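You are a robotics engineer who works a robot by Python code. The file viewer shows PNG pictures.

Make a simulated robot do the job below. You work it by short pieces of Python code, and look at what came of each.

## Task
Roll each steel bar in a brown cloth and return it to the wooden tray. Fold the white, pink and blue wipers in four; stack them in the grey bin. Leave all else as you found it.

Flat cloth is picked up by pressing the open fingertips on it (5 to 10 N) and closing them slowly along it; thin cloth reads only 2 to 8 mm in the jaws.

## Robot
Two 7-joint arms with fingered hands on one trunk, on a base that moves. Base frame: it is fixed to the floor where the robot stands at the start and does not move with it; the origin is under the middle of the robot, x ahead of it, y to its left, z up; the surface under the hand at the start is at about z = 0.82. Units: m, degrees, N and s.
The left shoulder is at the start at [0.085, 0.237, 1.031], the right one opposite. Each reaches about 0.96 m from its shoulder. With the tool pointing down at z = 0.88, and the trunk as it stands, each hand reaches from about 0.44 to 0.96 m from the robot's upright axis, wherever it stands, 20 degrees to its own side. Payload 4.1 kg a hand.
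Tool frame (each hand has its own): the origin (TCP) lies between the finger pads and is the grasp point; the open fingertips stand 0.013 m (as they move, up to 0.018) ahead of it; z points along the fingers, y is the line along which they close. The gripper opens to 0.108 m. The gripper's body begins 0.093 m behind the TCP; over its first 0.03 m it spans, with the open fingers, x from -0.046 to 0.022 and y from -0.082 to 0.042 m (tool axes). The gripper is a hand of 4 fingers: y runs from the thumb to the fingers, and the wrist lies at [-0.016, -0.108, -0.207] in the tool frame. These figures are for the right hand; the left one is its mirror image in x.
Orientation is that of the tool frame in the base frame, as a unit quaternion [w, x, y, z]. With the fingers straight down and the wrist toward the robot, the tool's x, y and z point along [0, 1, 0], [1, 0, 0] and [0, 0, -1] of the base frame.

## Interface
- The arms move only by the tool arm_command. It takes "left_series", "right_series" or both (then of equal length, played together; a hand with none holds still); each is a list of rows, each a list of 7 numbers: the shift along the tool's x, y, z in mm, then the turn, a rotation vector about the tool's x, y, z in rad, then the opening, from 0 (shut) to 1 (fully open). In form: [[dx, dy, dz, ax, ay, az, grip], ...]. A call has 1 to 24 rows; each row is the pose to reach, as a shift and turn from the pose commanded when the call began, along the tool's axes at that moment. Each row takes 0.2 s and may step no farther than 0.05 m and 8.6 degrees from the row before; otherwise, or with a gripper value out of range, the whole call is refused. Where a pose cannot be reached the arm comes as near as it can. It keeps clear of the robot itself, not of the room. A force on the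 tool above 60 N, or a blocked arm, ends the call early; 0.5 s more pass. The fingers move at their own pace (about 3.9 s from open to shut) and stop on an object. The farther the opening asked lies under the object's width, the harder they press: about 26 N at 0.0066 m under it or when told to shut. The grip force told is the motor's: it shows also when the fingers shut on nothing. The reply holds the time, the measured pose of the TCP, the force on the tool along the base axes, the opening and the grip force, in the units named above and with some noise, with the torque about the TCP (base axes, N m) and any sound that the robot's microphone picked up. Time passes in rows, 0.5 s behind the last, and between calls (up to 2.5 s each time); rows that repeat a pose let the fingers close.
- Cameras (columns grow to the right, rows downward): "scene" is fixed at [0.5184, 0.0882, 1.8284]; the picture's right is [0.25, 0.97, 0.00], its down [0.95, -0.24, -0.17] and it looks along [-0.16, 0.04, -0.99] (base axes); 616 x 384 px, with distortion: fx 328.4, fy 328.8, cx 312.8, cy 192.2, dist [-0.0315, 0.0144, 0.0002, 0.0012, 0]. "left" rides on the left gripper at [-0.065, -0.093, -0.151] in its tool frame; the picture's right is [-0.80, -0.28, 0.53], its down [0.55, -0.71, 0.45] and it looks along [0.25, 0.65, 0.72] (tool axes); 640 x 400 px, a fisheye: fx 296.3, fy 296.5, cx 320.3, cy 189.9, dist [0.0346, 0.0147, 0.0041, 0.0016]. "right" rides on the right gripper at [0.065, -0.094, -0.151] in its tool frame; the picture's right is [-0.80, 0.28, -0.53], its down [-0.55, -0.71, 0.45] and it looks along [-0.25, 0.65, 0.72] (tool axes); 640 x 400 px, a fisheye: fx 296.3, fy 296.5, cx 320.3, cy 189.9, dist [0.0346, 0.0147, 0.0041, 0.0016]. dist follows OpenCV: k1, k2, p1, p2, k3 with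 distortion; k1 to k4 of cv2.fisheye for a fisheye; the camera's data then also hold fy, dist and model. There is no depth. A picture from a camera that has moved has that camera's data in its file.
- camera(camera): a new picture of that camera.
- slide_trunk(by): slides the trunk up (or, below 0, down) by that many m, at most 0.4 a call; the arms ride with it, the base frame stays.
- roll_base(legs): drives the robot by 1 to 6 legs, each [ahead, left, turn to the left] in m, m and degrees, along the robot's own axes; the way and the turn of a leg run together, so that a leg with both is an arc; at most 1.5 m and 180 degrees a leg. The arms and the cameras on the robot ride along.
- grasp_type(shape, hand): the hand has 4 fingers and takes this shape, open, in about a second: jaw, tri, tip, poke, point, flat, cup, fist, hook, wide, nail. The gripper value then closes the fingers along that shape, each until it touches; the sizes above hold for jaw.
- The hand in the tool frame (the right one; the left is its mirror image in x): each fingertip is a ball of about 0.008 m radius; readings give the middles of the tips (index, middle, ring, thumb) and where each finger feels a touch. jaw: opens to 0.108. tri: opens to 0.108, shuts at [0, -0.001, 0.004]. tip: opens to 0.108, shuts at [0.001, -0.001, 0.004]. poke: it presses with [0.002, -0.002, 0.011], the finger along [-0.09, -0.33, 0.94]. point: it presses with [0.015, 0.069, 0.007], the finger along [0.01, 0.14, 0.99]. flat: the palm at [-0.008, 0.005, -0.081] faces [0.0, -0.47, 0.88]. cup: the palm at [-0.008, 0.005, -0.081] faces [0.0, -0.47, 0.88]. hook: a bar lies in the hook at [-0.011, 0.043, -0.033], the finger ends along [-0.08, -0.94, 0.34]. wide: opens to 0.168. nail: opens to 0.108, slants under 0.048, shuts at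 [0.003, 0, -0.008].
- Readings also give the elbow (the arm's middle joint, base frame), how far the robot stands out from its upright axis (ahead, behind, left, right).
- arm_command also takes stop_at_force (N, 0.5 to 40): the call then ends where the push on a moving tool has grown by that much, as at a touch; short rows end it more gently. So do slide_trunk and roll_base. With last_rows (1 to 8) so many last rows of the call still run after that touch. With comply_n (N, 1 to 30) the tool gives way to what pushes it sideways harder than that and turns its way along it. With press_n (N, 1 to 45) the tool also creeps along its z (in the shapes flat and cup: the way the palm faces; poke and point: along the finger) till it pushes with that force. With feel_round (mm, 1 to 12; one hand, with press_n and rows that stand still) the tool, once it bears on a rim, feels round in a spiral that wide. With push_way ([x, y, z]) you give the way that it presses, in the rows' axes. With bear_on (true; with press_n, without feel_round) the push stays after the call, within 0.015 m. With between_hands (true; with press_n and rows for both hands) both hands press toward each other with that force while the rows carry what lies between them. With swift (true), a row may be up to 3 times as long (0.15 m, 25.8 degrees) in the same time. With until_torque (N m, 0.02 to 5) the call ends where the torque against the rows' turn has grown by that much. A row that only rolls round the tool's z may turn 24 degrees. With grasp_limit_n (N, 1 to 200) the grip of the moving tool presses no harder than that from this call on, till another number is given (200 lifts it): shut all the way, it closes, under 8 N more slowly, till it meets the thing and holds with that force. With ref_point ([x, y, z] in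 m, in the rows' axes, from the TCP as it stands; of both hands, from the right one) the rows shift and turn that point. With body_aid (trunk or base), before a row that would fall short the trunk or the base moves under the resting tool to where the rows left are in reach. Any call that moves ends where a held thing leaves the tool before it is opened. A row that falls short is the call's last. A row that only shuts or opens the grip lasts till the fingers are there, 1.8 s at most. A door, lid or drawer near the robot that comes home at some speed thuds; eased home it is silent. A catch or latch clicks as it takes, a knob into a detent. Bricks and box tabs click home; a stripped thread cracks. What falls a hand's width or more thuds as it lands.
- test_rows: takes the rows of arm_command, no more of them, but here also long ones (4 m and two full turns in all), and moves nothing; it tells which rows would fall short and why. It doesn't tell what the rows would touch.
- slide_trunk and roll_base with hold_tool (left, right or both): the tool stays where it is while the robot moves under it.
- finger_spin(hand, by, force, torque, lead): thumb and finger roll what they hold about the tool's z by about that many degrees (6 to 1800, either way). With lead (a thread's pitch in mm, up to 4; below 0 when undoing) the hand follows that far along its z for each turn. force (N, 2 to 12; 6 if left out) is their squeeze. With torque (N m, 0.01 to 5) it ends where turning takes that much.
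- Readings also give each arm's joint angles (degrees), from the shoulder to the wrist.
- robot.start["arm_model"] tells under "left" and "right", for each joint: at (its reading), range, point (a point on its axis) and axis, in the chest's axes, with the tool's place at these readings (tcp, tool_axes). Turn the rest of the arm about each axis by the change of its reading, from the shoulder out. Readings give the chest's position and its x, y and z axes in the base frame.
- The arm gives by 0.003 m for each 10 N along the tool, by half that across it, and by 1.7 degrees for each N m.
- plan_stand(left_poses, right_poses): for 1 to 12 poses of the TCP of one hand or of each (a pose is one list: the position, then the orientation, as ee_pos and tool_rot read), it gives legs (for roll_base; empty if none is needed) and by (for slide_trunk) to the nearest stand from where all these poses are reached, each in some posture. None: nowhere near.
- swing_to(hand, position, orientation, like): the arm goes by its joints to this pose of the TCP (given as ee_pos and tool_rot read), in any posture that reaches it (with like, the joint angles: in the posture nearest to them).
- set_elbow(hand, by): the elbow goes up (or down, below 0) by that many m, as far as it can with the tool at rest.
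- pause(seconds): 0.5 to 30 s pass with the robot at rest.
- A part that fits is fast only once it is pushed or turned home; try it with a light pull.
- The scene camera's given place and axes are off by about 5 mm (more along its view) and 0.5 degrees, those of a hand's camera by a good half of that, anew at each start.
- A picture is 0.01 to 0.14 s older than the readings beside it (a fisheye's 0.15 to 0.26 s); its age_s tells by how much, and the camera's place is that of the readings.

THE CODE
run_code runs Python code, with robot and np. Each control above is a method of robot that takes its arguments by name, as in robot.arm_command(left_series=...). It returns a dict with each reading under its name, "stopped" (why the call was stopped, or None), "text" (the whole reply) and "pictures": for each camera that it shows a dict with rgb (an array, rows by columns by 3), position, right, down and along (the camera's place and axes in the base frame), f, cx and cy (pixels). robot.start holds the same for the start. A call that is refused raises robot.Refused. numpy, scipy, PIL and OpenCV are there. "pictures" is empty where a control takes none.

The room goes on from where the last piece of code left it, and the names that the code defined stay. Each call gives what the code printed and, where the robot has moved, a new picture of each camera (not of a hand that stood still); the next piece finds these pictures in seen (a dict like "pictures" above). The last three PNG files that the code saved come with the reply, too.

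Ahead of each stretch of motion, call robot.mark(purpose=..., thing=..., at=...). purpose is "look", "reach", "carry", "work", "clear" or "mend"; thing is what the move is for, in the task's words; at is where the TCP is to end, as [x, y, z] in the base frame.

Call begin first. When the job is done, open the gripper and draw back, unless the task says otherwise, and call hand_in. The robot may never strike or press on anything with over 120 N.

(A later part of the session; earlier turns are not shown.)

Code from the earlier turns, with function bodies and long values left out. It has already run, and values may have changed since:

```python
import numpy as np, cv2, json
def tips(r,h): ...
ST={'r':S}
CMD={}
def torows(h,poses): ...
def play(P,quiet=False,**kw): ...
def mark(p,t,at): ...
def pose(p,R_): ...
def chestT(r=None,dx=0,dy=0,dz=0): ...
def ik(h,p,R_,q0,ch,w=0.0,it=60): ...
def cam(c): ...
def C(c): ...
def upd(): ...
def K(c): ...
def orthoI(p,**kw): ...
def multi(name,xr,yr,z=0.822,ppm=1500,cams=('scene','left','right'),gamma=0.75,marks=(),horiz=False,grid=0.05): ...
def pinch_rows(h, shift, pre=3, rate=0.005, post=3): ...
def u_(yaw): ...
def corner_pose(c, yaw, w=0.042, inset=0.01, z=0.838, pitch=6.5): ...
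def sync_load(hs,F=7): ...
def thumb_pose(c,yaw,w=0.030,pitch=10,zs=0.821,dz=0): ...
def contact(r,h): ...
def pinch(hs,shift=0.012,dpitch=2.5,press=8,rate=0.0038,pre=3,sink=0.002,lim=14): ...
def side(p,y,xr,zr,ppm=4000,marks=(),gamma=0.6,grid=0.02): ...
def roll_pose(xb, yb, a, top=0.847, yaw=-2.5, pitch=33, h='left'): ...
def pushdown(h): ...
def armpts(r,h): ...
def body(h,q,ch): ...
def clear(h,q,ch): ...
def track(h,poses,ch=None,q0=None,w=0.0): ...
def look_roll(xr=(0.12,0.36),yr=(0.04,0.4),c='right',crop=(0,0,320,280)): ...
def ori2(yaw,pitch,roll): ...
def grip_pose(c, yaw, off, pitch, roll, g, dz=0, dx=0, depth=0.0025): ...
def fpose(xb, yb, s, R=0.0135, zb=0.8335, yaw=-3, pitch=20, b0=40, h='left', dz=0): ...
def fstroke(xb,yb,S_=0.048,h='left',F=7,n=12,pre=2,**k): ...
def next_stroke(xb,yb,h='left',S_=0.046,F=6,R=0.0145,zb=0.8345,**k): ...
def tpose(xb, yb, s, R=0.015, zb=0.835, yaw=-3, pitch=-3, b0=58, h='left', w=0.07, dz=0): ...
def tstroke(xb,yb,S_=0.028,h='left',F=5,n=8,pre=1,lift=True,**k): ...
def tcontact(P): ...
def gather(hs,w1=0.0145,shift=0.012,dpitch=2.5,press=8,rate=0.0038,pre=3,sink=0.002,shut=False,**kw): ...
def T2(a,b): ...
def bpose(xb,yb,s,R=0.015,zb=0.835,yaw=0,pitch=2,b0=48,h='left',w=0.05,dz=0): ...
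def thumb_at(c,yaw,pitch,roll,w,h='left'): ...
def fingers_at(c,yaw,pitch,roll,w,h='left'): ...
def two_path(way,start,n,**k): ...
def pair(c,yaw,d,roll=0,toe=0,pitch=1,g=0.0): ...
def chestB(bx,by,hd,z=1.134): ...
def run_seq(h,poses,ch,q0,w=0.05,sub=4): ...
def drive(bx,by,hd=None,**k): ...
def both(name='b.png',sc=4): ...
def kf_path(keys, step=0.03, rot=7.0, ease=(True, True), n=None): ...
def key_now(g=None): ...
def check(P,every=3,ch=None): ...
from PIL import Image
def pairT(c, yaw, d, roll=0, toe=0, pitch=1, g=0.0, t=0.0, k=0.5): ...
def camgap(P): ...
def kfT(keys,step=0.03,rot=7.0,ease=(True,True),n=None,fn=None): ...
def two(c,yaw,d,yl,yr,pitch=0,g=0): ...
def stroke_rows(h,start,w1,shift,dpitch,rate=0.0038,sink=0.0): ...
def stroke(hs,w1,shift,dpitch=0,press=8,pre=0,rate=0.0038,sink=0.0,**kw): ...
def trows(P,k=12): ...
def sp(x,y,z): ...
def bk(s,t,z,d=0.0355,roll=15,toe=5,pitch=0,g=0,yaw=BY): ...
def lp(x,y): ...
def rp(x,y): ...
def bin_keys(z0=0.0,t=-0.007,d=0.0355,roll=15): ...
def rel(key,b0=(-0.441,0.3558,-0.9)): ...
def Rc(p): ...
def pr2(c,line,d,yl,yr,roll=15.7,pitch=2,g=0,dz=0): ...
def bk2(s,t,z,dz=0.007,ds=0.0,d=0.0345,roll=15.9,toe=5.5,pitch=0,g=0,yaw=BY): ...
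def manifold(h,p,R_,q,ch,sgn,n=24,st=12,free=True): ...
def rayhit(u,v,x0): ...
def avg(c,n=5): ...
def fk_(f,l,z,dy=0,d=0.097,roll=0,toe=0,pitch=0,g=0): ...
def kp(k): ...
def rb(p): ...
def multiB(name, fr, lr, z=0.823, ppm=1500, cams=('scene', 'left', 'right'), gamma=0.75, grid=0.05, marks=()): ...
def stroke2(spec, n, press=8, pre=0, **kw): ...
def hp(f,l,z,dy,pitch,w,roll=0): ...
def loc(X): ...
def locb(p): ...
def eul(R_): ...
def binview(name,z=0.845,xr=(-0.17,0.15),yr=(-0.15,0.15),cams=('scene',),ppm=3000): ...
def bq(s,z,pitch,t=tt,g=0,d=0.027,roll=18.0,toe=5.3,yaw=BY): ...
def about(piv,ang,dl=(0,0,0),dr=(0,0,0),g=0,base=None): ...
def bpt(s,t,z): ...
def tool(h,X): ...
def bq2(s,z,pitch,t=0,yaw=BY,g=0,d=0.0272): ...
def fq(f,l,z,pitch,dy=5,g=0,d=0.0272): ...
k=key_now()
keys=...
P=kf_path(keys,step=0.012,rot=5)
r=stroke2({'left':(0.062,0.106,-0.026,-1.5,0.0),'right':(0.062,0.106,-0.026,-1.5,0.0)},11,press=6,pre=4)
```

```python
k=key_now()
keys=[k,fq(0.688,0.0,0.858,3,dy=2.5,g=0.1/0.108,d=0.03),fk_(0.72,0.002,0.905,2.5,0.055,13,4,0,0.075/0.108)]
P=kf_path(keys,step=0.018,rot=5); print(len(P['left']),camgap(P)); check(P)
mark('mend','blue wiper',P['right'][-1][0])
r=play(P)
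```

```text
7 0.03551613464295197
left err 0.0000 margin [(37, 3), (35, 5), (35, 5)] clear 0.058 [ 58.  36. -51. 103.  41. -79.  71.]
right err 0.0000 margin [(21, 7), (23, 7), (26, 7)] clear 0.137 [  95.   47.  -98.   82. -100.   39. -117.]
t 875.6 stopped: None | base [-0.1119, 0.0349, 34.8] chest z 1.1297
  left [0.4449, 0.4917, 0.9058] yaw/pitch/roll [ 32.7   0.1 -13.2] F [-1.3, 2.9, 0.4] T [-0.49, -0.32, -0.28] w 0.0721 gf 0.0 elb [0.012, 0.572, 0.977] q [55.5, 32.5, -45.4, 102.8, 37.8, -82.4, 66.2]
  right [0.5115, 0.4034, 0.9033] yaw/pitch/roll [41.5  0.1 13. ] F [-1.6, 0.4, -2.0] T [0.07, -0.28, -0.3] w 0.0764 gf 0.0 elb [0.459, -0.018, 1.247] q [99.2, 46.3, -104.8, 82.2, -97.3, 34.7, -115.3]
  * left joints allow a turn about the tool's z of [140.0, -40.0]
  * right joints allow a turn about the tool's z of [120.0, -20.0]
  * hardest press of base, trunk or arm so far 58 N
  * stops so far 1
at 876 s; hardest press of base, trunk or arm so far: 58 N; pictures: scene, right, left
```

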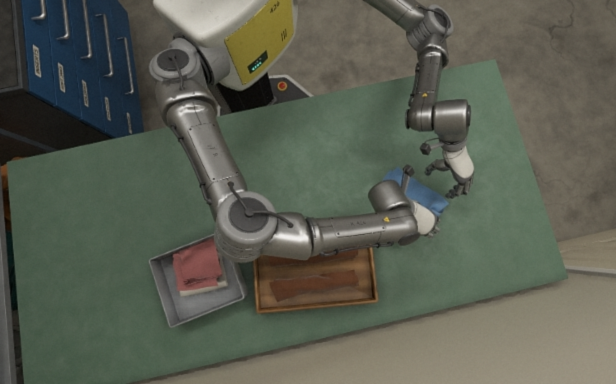

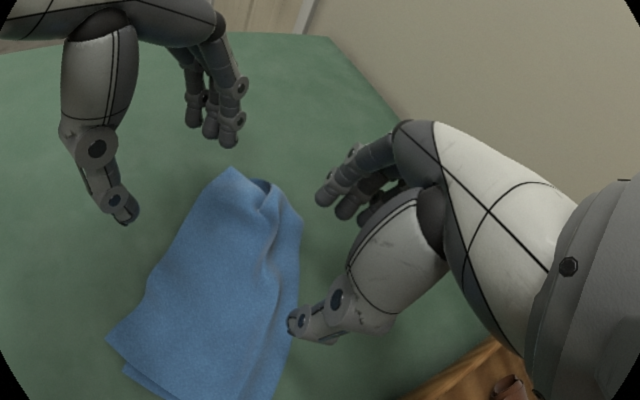

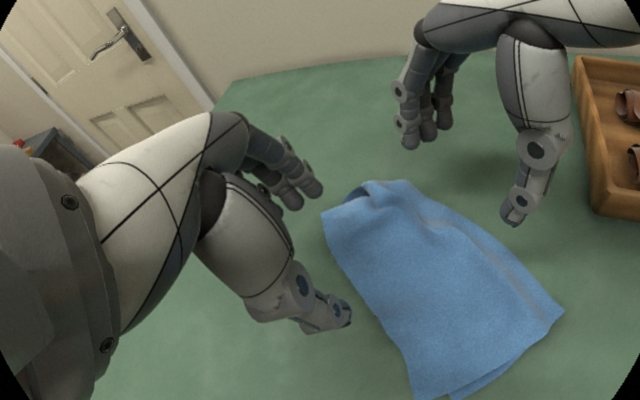

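```python
for c_ in ('scene','left','right'): avg(c_,4)
multiB('m.png',(0.55,0.87),(-0.12,0.14),ppm=2200,z=0.825)
a=Image.fromarray(np.array(K('left')['rgb'])).crop((300,120,540,400)).resize((960,1120),Image.LANCZOS)
b=Image.fromarray(np.array(K('right')['rgb'])).crop((110,120,350,400)).resize((960,1120),Image.LANCZOS)
im=np.hstack([np.array(a),np.array(b)]).astype(float)/255
Image.fromarray((np.clip(im*1.2,0,1)**0.8*255).astype(np.uint8)).save('z.png')
```

```text
at 876 s; hardest press of base, trunk or arm so far: 58 N; pictures: m.png, z.png
```

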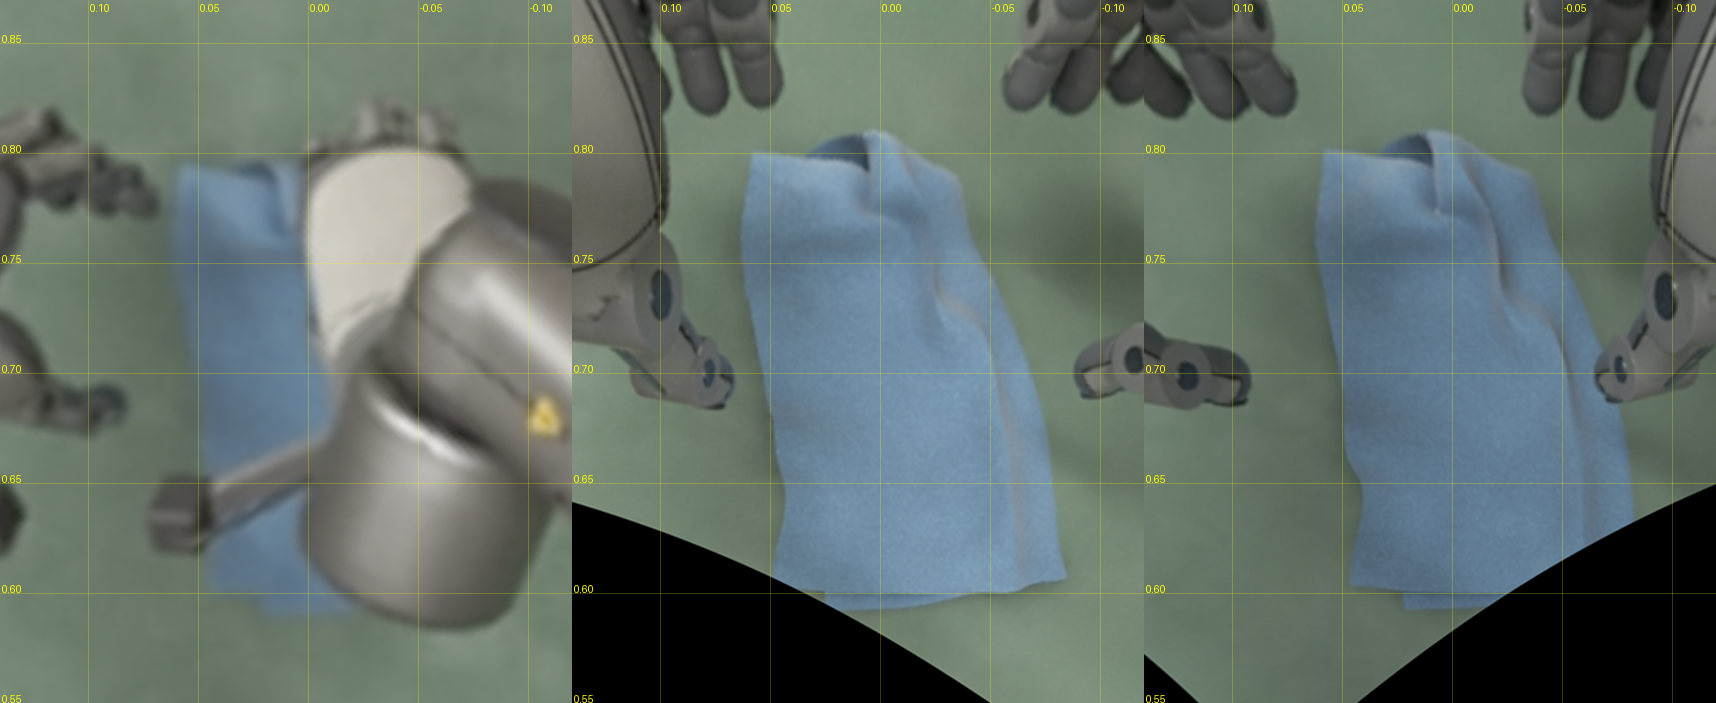

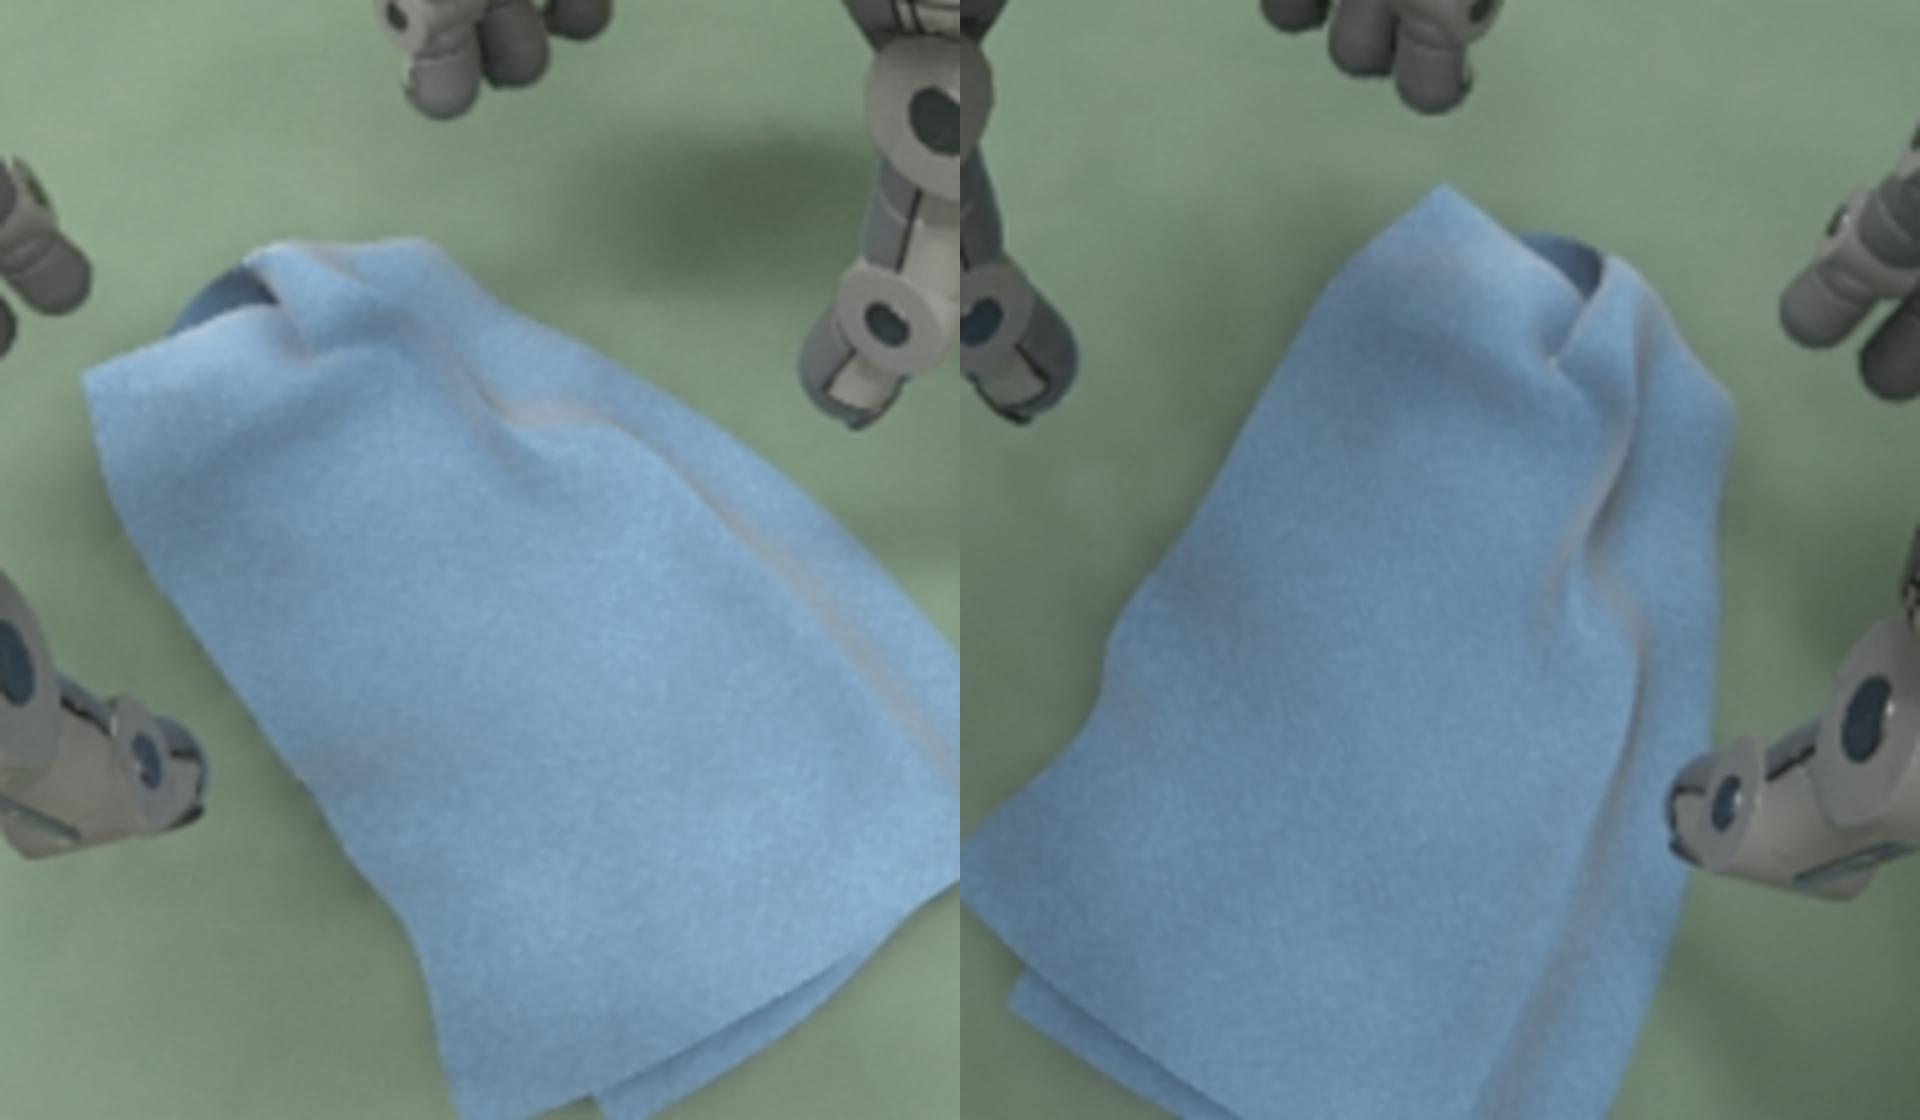

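```python
k=key_now()
k2=fk_(0.626,-0.0245,0.8425,dy=4,d=0.034,roll=15.3,toe=5,pitch=3.5,g=0.066/0.108)
k1=list(fk_(0.645,-0.02,0.872,dy=4,d=0.04,roll=14.5,toe=5,pitch=3,g=0.068/0.108))
P=kf_path([k,k1,k2],step=0.022,rot=5); print(len(P['left']),camgap(P)); check(P)
mark('reach','blue wiper',P['right'][-1][0])
r=play(P)
for h in ('left','right'): print(h,[rb(t).tolist() for t in tips(r,h)])
mark('work','blue wiper',CMD['right'][0]-u_(44)*0.014)
r=stroke2({'left':(0.066,0.036,-0.014,0.0,0.001),'right':(0.066,0.036,-0.014,0.0,0.001)},9,press=8,pre=4)
```

```text
8 0.03721006333295233
left err 0.0000 margin [(30, 5), (27, 3), (27, 3)] clear 0.062 [ 48.  33. -58. 117.  23. -83.  84.]
right err 0.0000 margin [(23, 7), (26, 7), (30, 7)] clear 0.141 [  88.   52.  -95.  105. -129.   43.  -89.]
t 877.6 stopped: None | base [-0.1118, 0.0349, 34.8] chest z 1.13
  left [0.3943, 0.3992, 0.8433] yaw/pitch/roll [ 33.4   3.4 -15. ] F [-0.7, 3.0, 1.2] T [-0.41, -0.08, -0.28] w 0.0665 gf 0.1 elb [-0.021, 0.543, 0.907] q [44.6, 29.1, -53.0, 116.6, 20.6, -85.6, 78.2]
  right [0.4388, 0.3446, 0.8404] yaw/pitch/roll [44.2  3.6 15.1] F [0.1, -1.1, -1.6] T [0.47, 0.19, 0.03] w 0.0667 gf 0.0 elb [0.472, -0.054, 1.221] q [93.5, 50.9, -102.4, 104.7, -131.0, 38.8, -83.3]
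  * left joints allow a turn about the tool's z of [250.0, -40.0]
  * right joints allow a turn about the tool's z of [320.0, -150.0]
  * hardest press of base, trunk or arm so far 58 N
  * stops so far 1
left [[0.664, 0.002, 0.844], [0.665, 0.019, 0.84], [0.666, 0.036, 0.839], [0.582, 0.014, 0.836]]
right [[0.668, -0.046, 0.841], [0.671, -0.062, 0.836], [0.674, -0.08, 0.835], [0.59, -0.069, 0.834]]
t 880.7 stopped: None | base [-0.1118, 0.0349, 34.8] chest z 1.1301
  left [0.3865, 0.3896, 0.8352] yaw/pitch/roll [ 33.2   4.  -15.3] F [1.3, 4.9, 11.3] T [-0.3, -0.26, -0.46] w 0.037 gf 0.1 elb [-0.027, 0.538, 0.897] q [43.0, 28.6, -54.0, 117.7, 18.2, -85.6, 78.8]
  right [0.4277, 0.3393, 0.8346] yaw/pitch/roll [44.5  4.3 14.9] F [2.6, 2.5, 9.2] T [-0.16, -0.07, -0.03] w 0.0269 gf 6.2 elb [0.474, -0.056, 1.213] q [92.0, 51.0, -101.1, 107.2, -134.6, 41.3, -80.8]
  * right_touch [None, None, [-0.0317, 0.0238, 0.0082], None]
  * left joints allow a turn about the tool's z of [250.0, -30.0]
  * right joints allow a turn about the tool's z of [40.0, -150.0]
  * hardest press of base, trunk or arm so far 58 N
  * stops so far 1
left [[0.638, -0.003, 0.835], [0.638, 0.015, 0.83], [0.638, 0.033, 0.829], [0.587, 0.008, 0.831]]
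right [[0.63, -0.048, 0.836], [0.637, -0.064, 0.832], [0.644, -0.08, 0.829], [0.612, -0.057, 0.837]]
at 881 s; hardest press of base, trunk or arm so far: 58 N; pictures: scene, right, left
```

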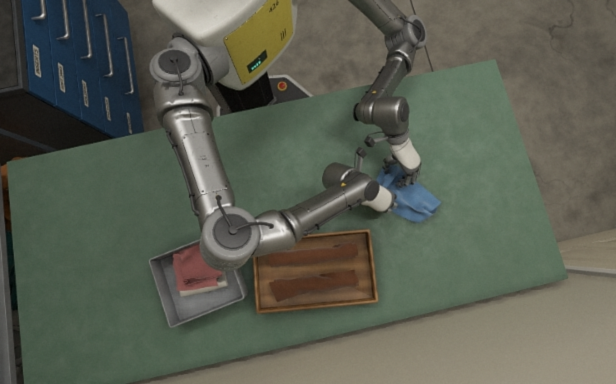

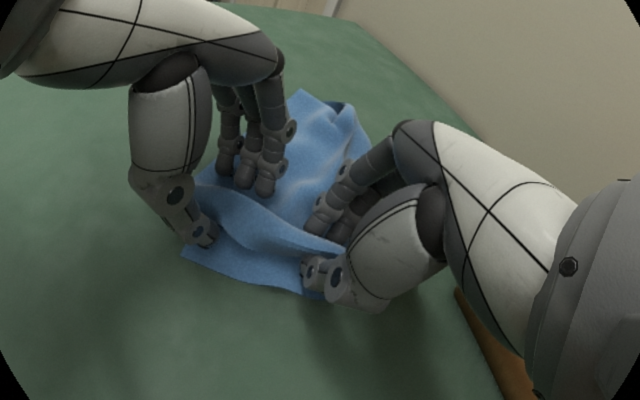

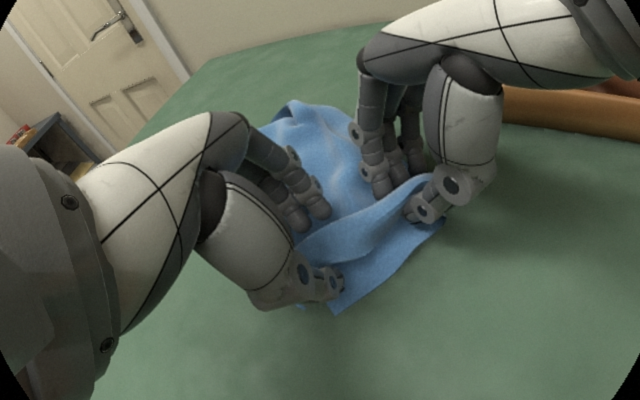

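```python
both('b.png'); multiB('m.png',(0.52,0.82),(-0.14,0.12),ppm=2200,z=0.825,marks=[tips(ST['r'],h)[i] for h in ('left','right') for i in (1,3)])
```

```text
at 881 s; hardest press of base, trunk or arm so far: 58 N; pictures: b.png, m.png
```

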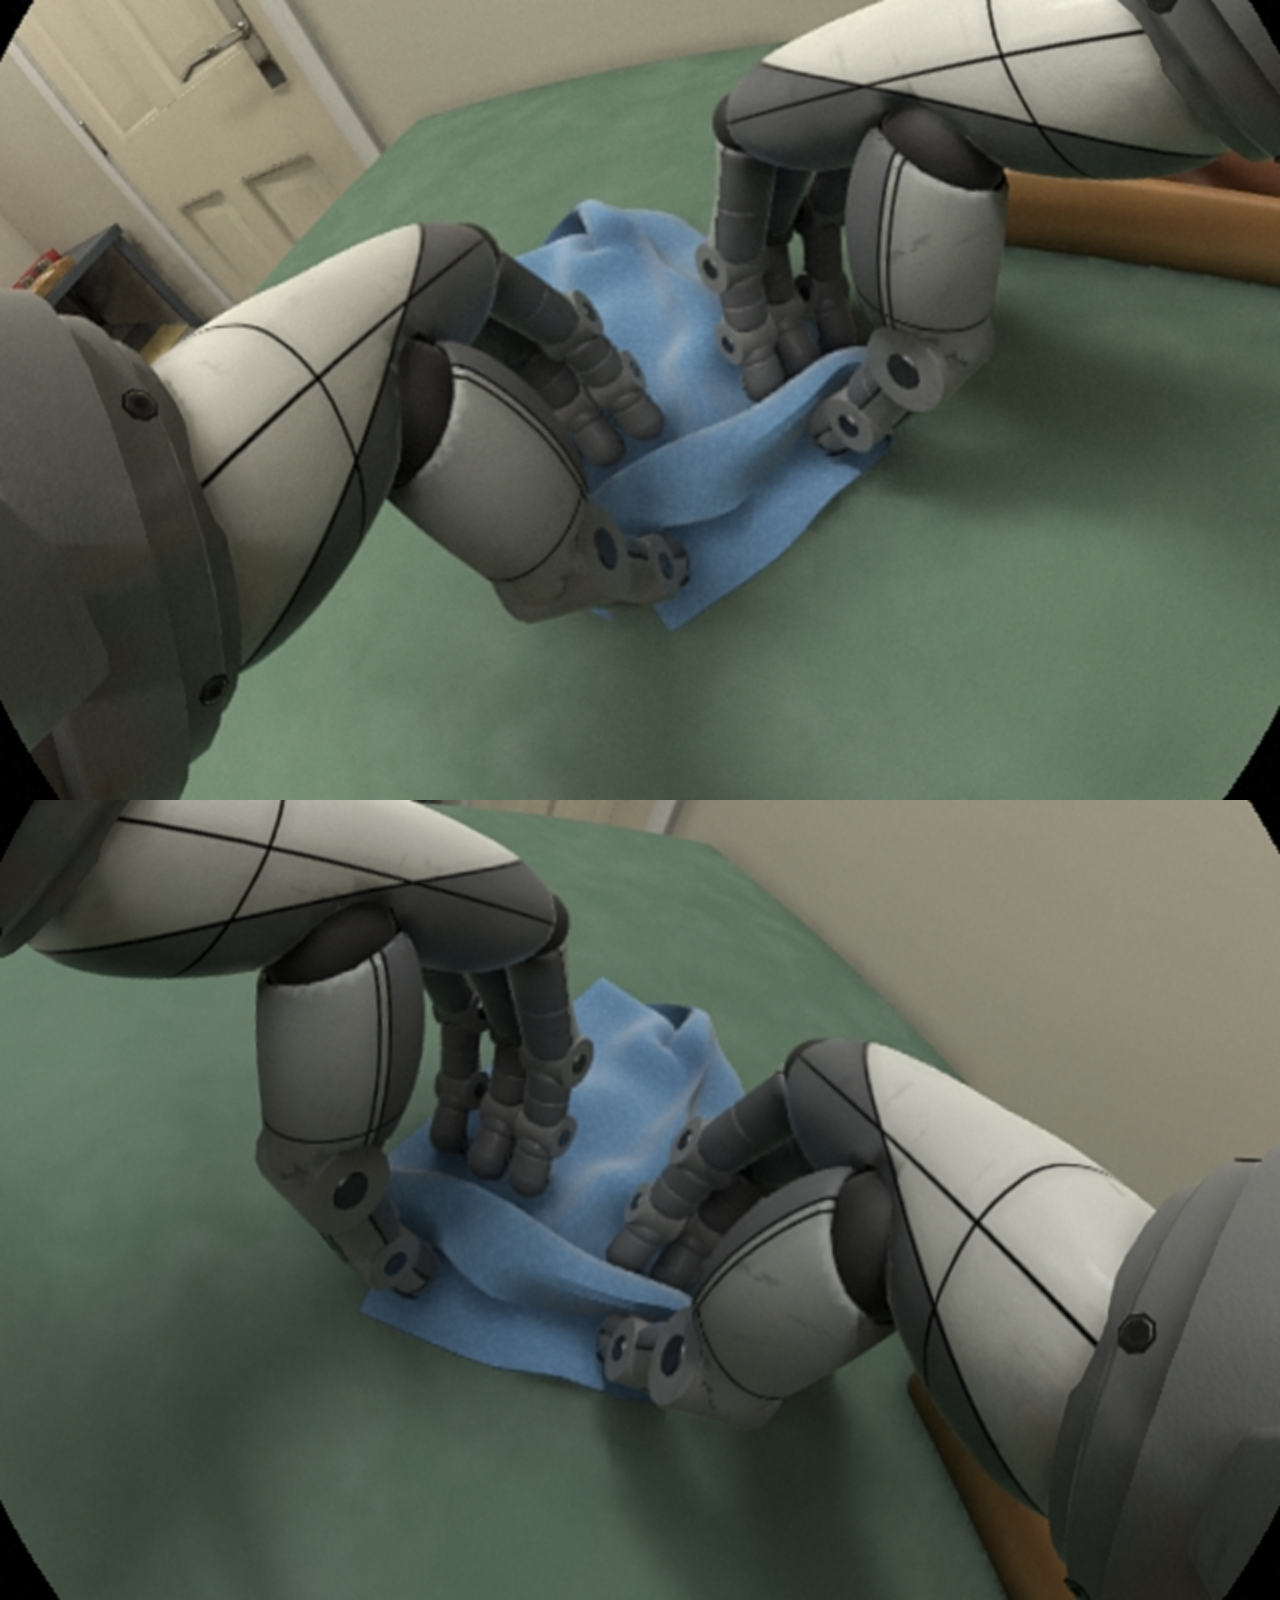

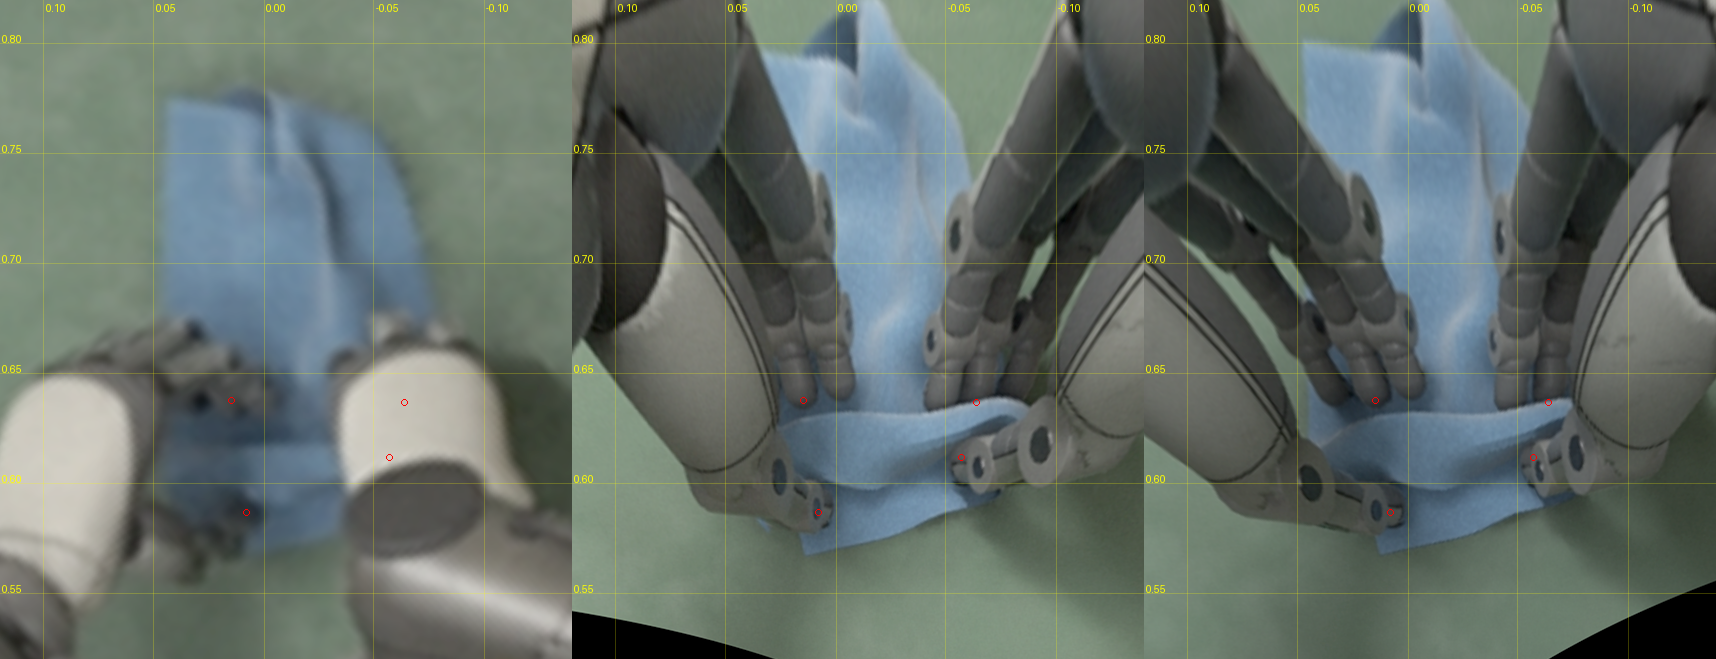

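```python
for c_ in ('left','right'): avg(c_,5)
a=Image.fromarray(np.array(K('left')['rgb'])).crop((270,150,470,330)).resize((1000,900),Image.LANCZOS)
b=Image.fromarray(np.array(K('right')['rgb'])).crop((160,150,360,330)).resize((1000,900),Image.LANCZOS)
im=np.hstack([np.array(a),np.array(b)]).astype(float)/255
Image.fromarray((np.clip(im*1.3,0,1)**0.8*255).astype(np.uint8)).save('z.png')
```

```text
at 881 s; hardest press of base, trunk or arm so far: 58 N; pictures: z.png
```

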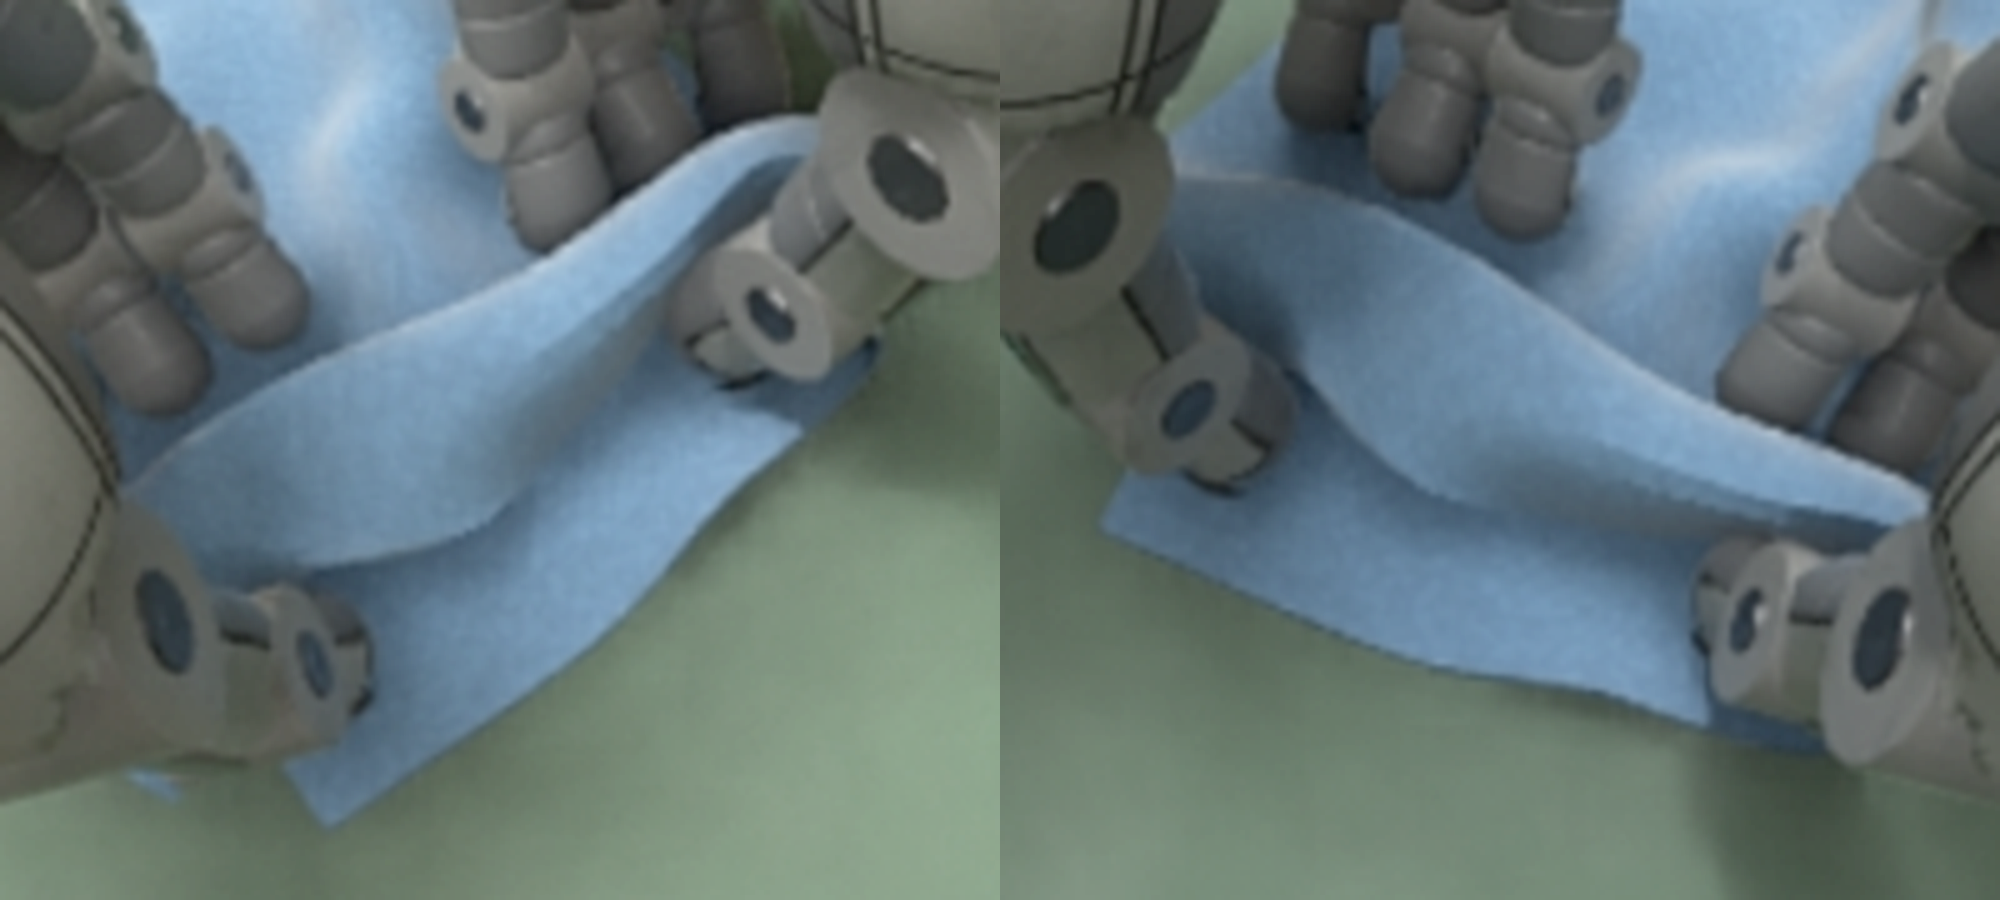

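```python
mark('work','blue wiper',CMD['right'][0]-u_(44)*0.003)
r=stroke2({'left':(0.036,0.016,-0.008,0.0,0.0005),'right':(0.036,0.016,-0.003,0.0,0.0)},6,press=9,pre=0)
```

```text
t 882.9 stopped: None | base [-0.1118, 0.0349, 34.8] chest z 1.1301
  left [0.3794, 0.3855, 0.8351] yaw/pitch/roll [ 33.2   3.9 -15.2] F [0.7, 4.2, 9.2] T [-0.28, -0.23, -0.39] w 0.0131 gf 1.6 elb [-0.0299, 0.537, 0.895] q [42.5, 28.7, -54.2, 119.0, 17.7, -86.6, 79.1]
  right [0.4249, 0.3368, 0.8356] yaw/pitch/roll [44.5  4.3 14.9] F [3.2, 2.3, 10.0] T [-0.07, 0.01, 0.2] w 0.015 gf 7.9 elb [0.474, -0.058, 1.213] q [92.0, 51.2, -100.9, 108.0, -134.8, 41.8, -80.6]
  * right_touch [None, None, [-0.0304, 0.0121, 0.0092], None]
  * left joints allow a turn about the tool's z of [250.0, -40.0]
  * right joints allow a turn about the tool's z of [320.0, -150.0]
  * hardest press of base, trunk or arm so far 58 N
  * stops so far 1
left [[0.617, -0.002, 0.834], [0.615, 0.016, 0.83], [0.618, 0.034, 0.83], [0.594, 0.006, 0.833]]
right [[0.624, -0.048, 0.836], [0.627, -0.066, 0.832], [0.631, -0.083, 0.829], [0.609, -0.057, 0.837]]
at 883 s; hardest press of base, trunk or arm so far: 58 N; pictures: scene, right, left
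```

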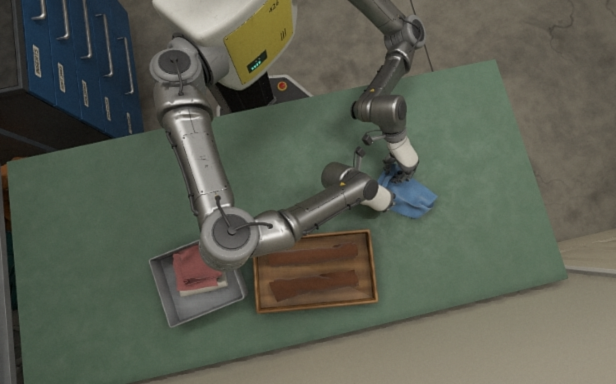

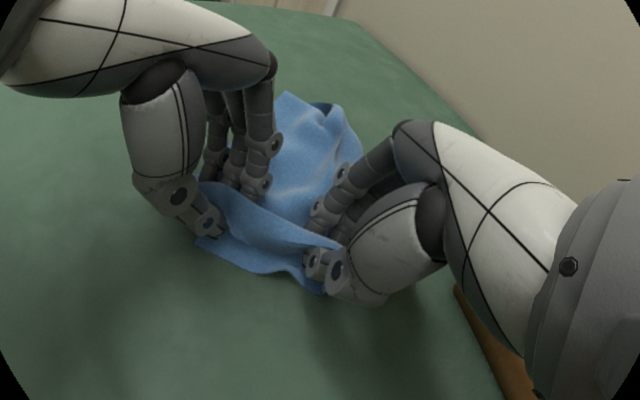

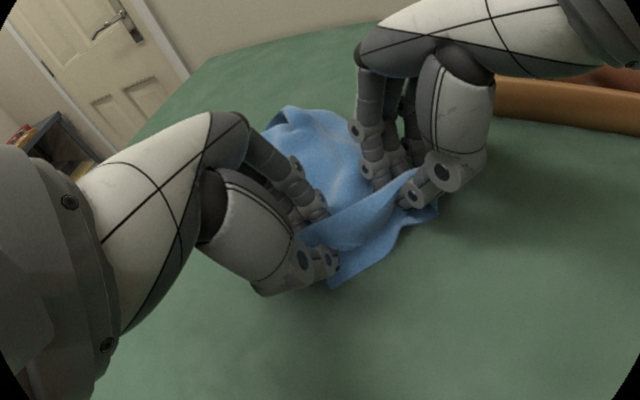

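```python
for c_ in ('scene','left','right'): avg(c_,4)
multiB('m.png',(0.52,0.72),(-0.12,0.08),ppm=2800,z=0.825,marks=[tips(ST['r'],h)[i] for h in ('left','right') for i in (1,3)])
a=Image.fromarray(np.array(K('left')['rgb'])).crop((270,150,470,330)).resize((1000,900),Image.LANCZOS)
b=Image.fromarray(np.array(K('right')['rgb'])).crop((160,150,360,330)).resize((1000,900),Image.LANCZOS)
im=np.hstack([np.array(a),np.array(b)]).astype(float)/255
Image.fromarray((np.clip(im*1.3,0,1)**0.8*255).astype(np.uint8)).save('z.png')
```

```text
at 884 s; hardest press of base, trunk or arm so far: 58 N; pictures: m.png, z.png
```

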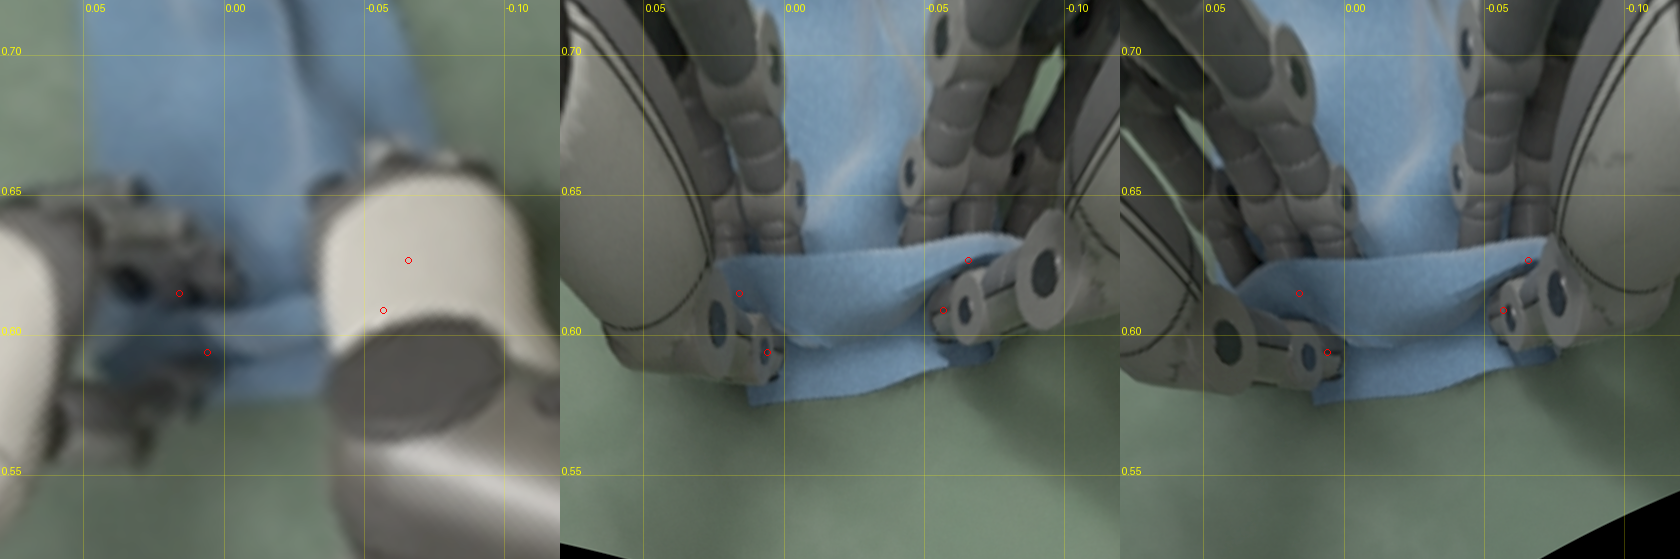

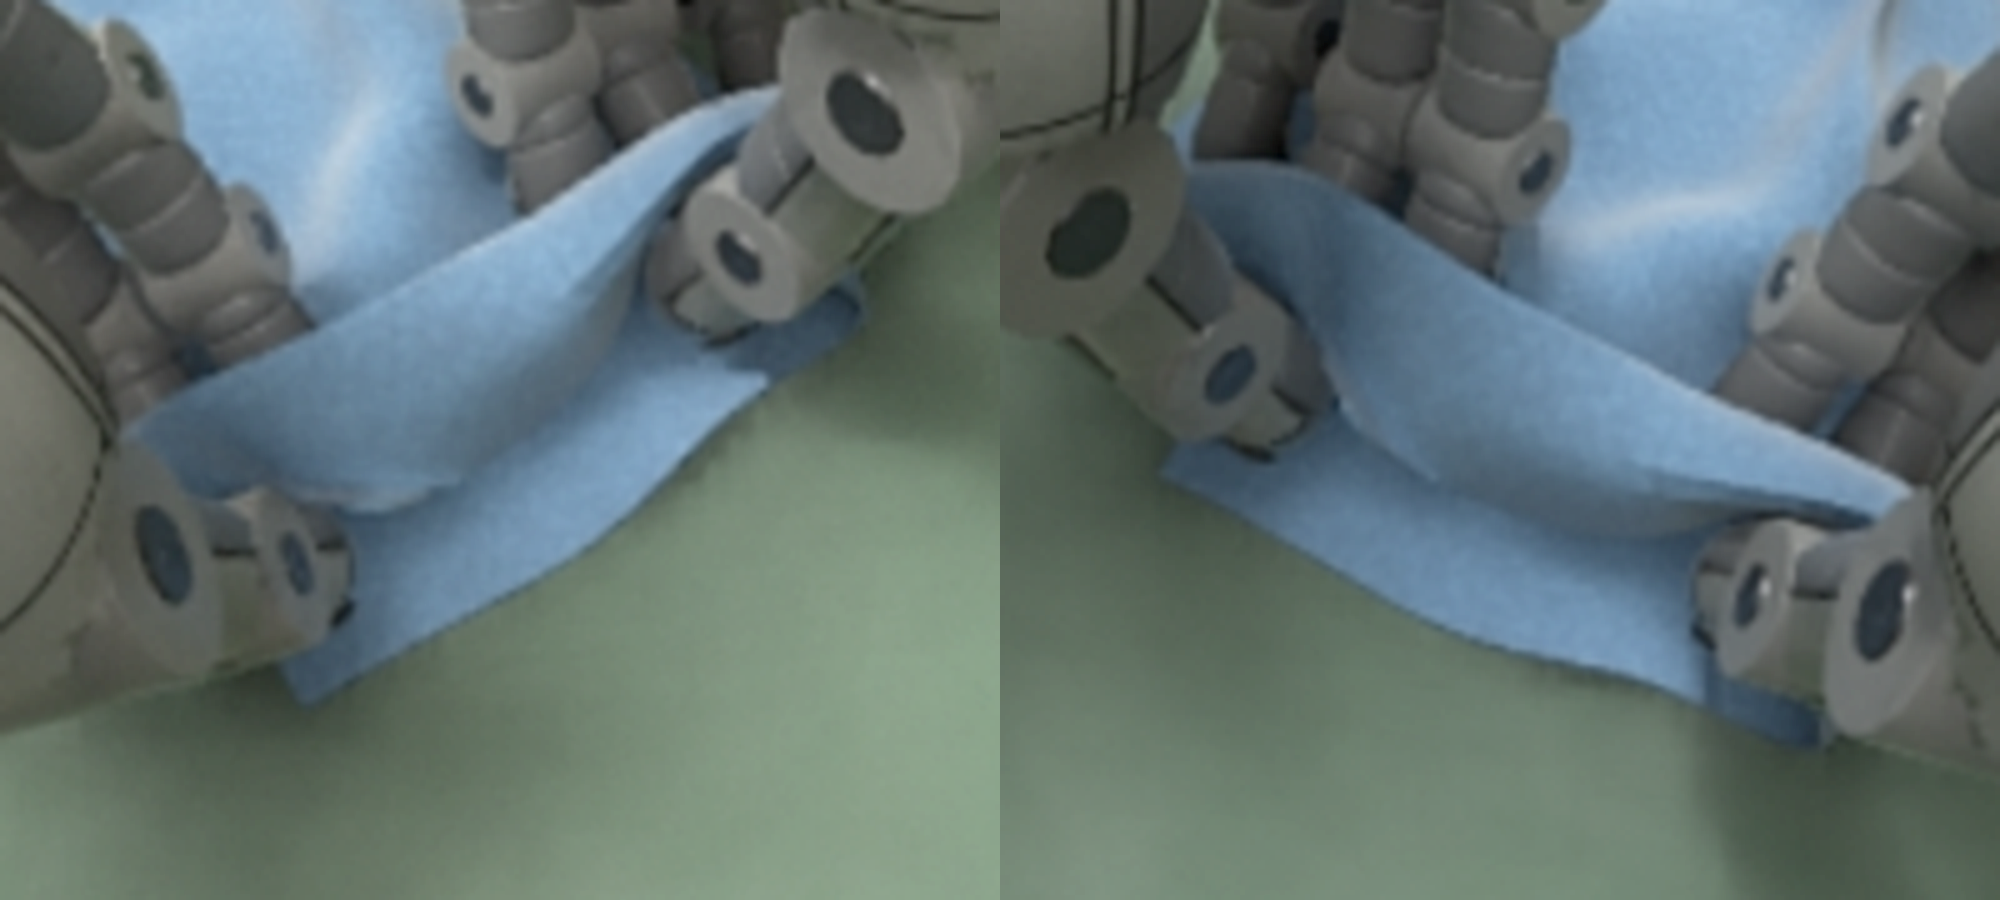

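```python
r=gather(['left','right'],w1=0.016,shift=-0.002,dpitch=0.0,press=8,pre=0,sink=0.0,shut=True,grasp_limit_n=14)
for h in ('left','right'): print(h,[rb(t).tolist() for t in tips(r,h)])
print(np.round(key_now(0),4))
k=key_now(0)
def fq2(f,l,z,pitch,dy=9,g=0,d=None,roll=15.3): return fk_(f,l,z,dy,d or k[4],roll+0.04*max(pitch-5,0),5.4+0.04*max(pitch-5,0),pitch,g)
P=kf_path([k,fq2(0.612,-0.025,0.87,5),fq2(0.65,-0.02,0.97,10),fq2(0.69,-0.015,1.07,18),fq2(0.70,-0.015,1.14,24)],step=0.025)
print(len(P['left']),camgap(P)); check(P,every=2)
```

```text
t 885.6 stopped: None | base [-0.1119, 0.0349, 34.8] chest z 1.1301
  left [0.3775, 0.3839, 0.8352] yaw/pitch/roll [ 33.4   3.7 -15.3] F [0.0, 4.2, 7.0] T [-0.38, -0.42, -0.5] w 0.0058 gf 13.7 elb [-0.031, 0.537, 0.894] q [42.3, 28.6, -54.2, 119.5, 17.7, -86.8, 79.3]
  right [0.4235, 0.3356, 0.8364] yaw/pitch/roll [44.6  4.2 14.8] F [1.7, 2.7, 9.5] T [0.08, 0.09, 0.43] w 0.0073 gf 13.9 elb [0.474, -0.059, 1.214] q [92.1, 51.4, -100.9, 108.3, -134.7, 41.8, -80.6]
  * left_mean force [-0.17, 4.38, 6.96]
  * right_mean force [1.88, 2.69, 9.45]
  * right_touch [None, None, [-0.0316, 0.0079, 0.0095], None]
  * left joints allow a turn about the tool's z of [250.0, -40.0]
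  * right joints allow a turn about the tool's z of [320.0, -150.0]
  * hardest press of base, trunk or arm so far 58 N
  * stops so far 1
left [[-0.0081, 0.0096, 0.0036], [0.0102, 0.0091, 0.0029], [0.0273, 0.0135, -0.0017], [-0.002, -0.0057, 0.0021]] tips z [0.8345 0.8303 0.8305 0.8334]
right [[0.0086, 0.0103, 0.0025], [-0.0101, 0.0106, 0.0026], [-0.0284, 0.0089, 0.0012], [0.0019, -0.0055, 0.0021]] tips z [0.8369 0.8321 0.8286 0.8345]
left [[0.611, -0.002, 0.834], [0.61, 0.016, 0.83], [0.615, 0.034, 0.83], [0.595, 0.005, 0.833]]
right [[0.62, -0.048, 0.837], [0.623, -0.066, 0.832], [0.625, -0.084, 0.829], [0.606, -0.057, 0.834]]
[4.00500e-01 3.59800e-01 8.33700e-01 4.36028e+01 3.34000e-02 1.50509e+01
 5.58960e+00 3.91950e+00 0.00000e+00]
15 0.02898701931279539
left err 0.0000 margin [(22, 5), (20, 5), (20, 5), (20, 5), (22, 5), (23, 5), (24, 5), (24, 5)] clear 0.04 [ 82.  43. -59. 117.  34. -90.  96.]
right err 0.0000 margin [(26, 7), (26, 7), (27, 7), (28, 7), (29, 7), (30, 7), (31, 7), (31, 7)] clear 0.149 [ 106.   61.  -84.   98. -113.   43. -107.]
at 886 s; hardest press of base, trunk or arm so far: 58 N; pictures: scene, right, left
```

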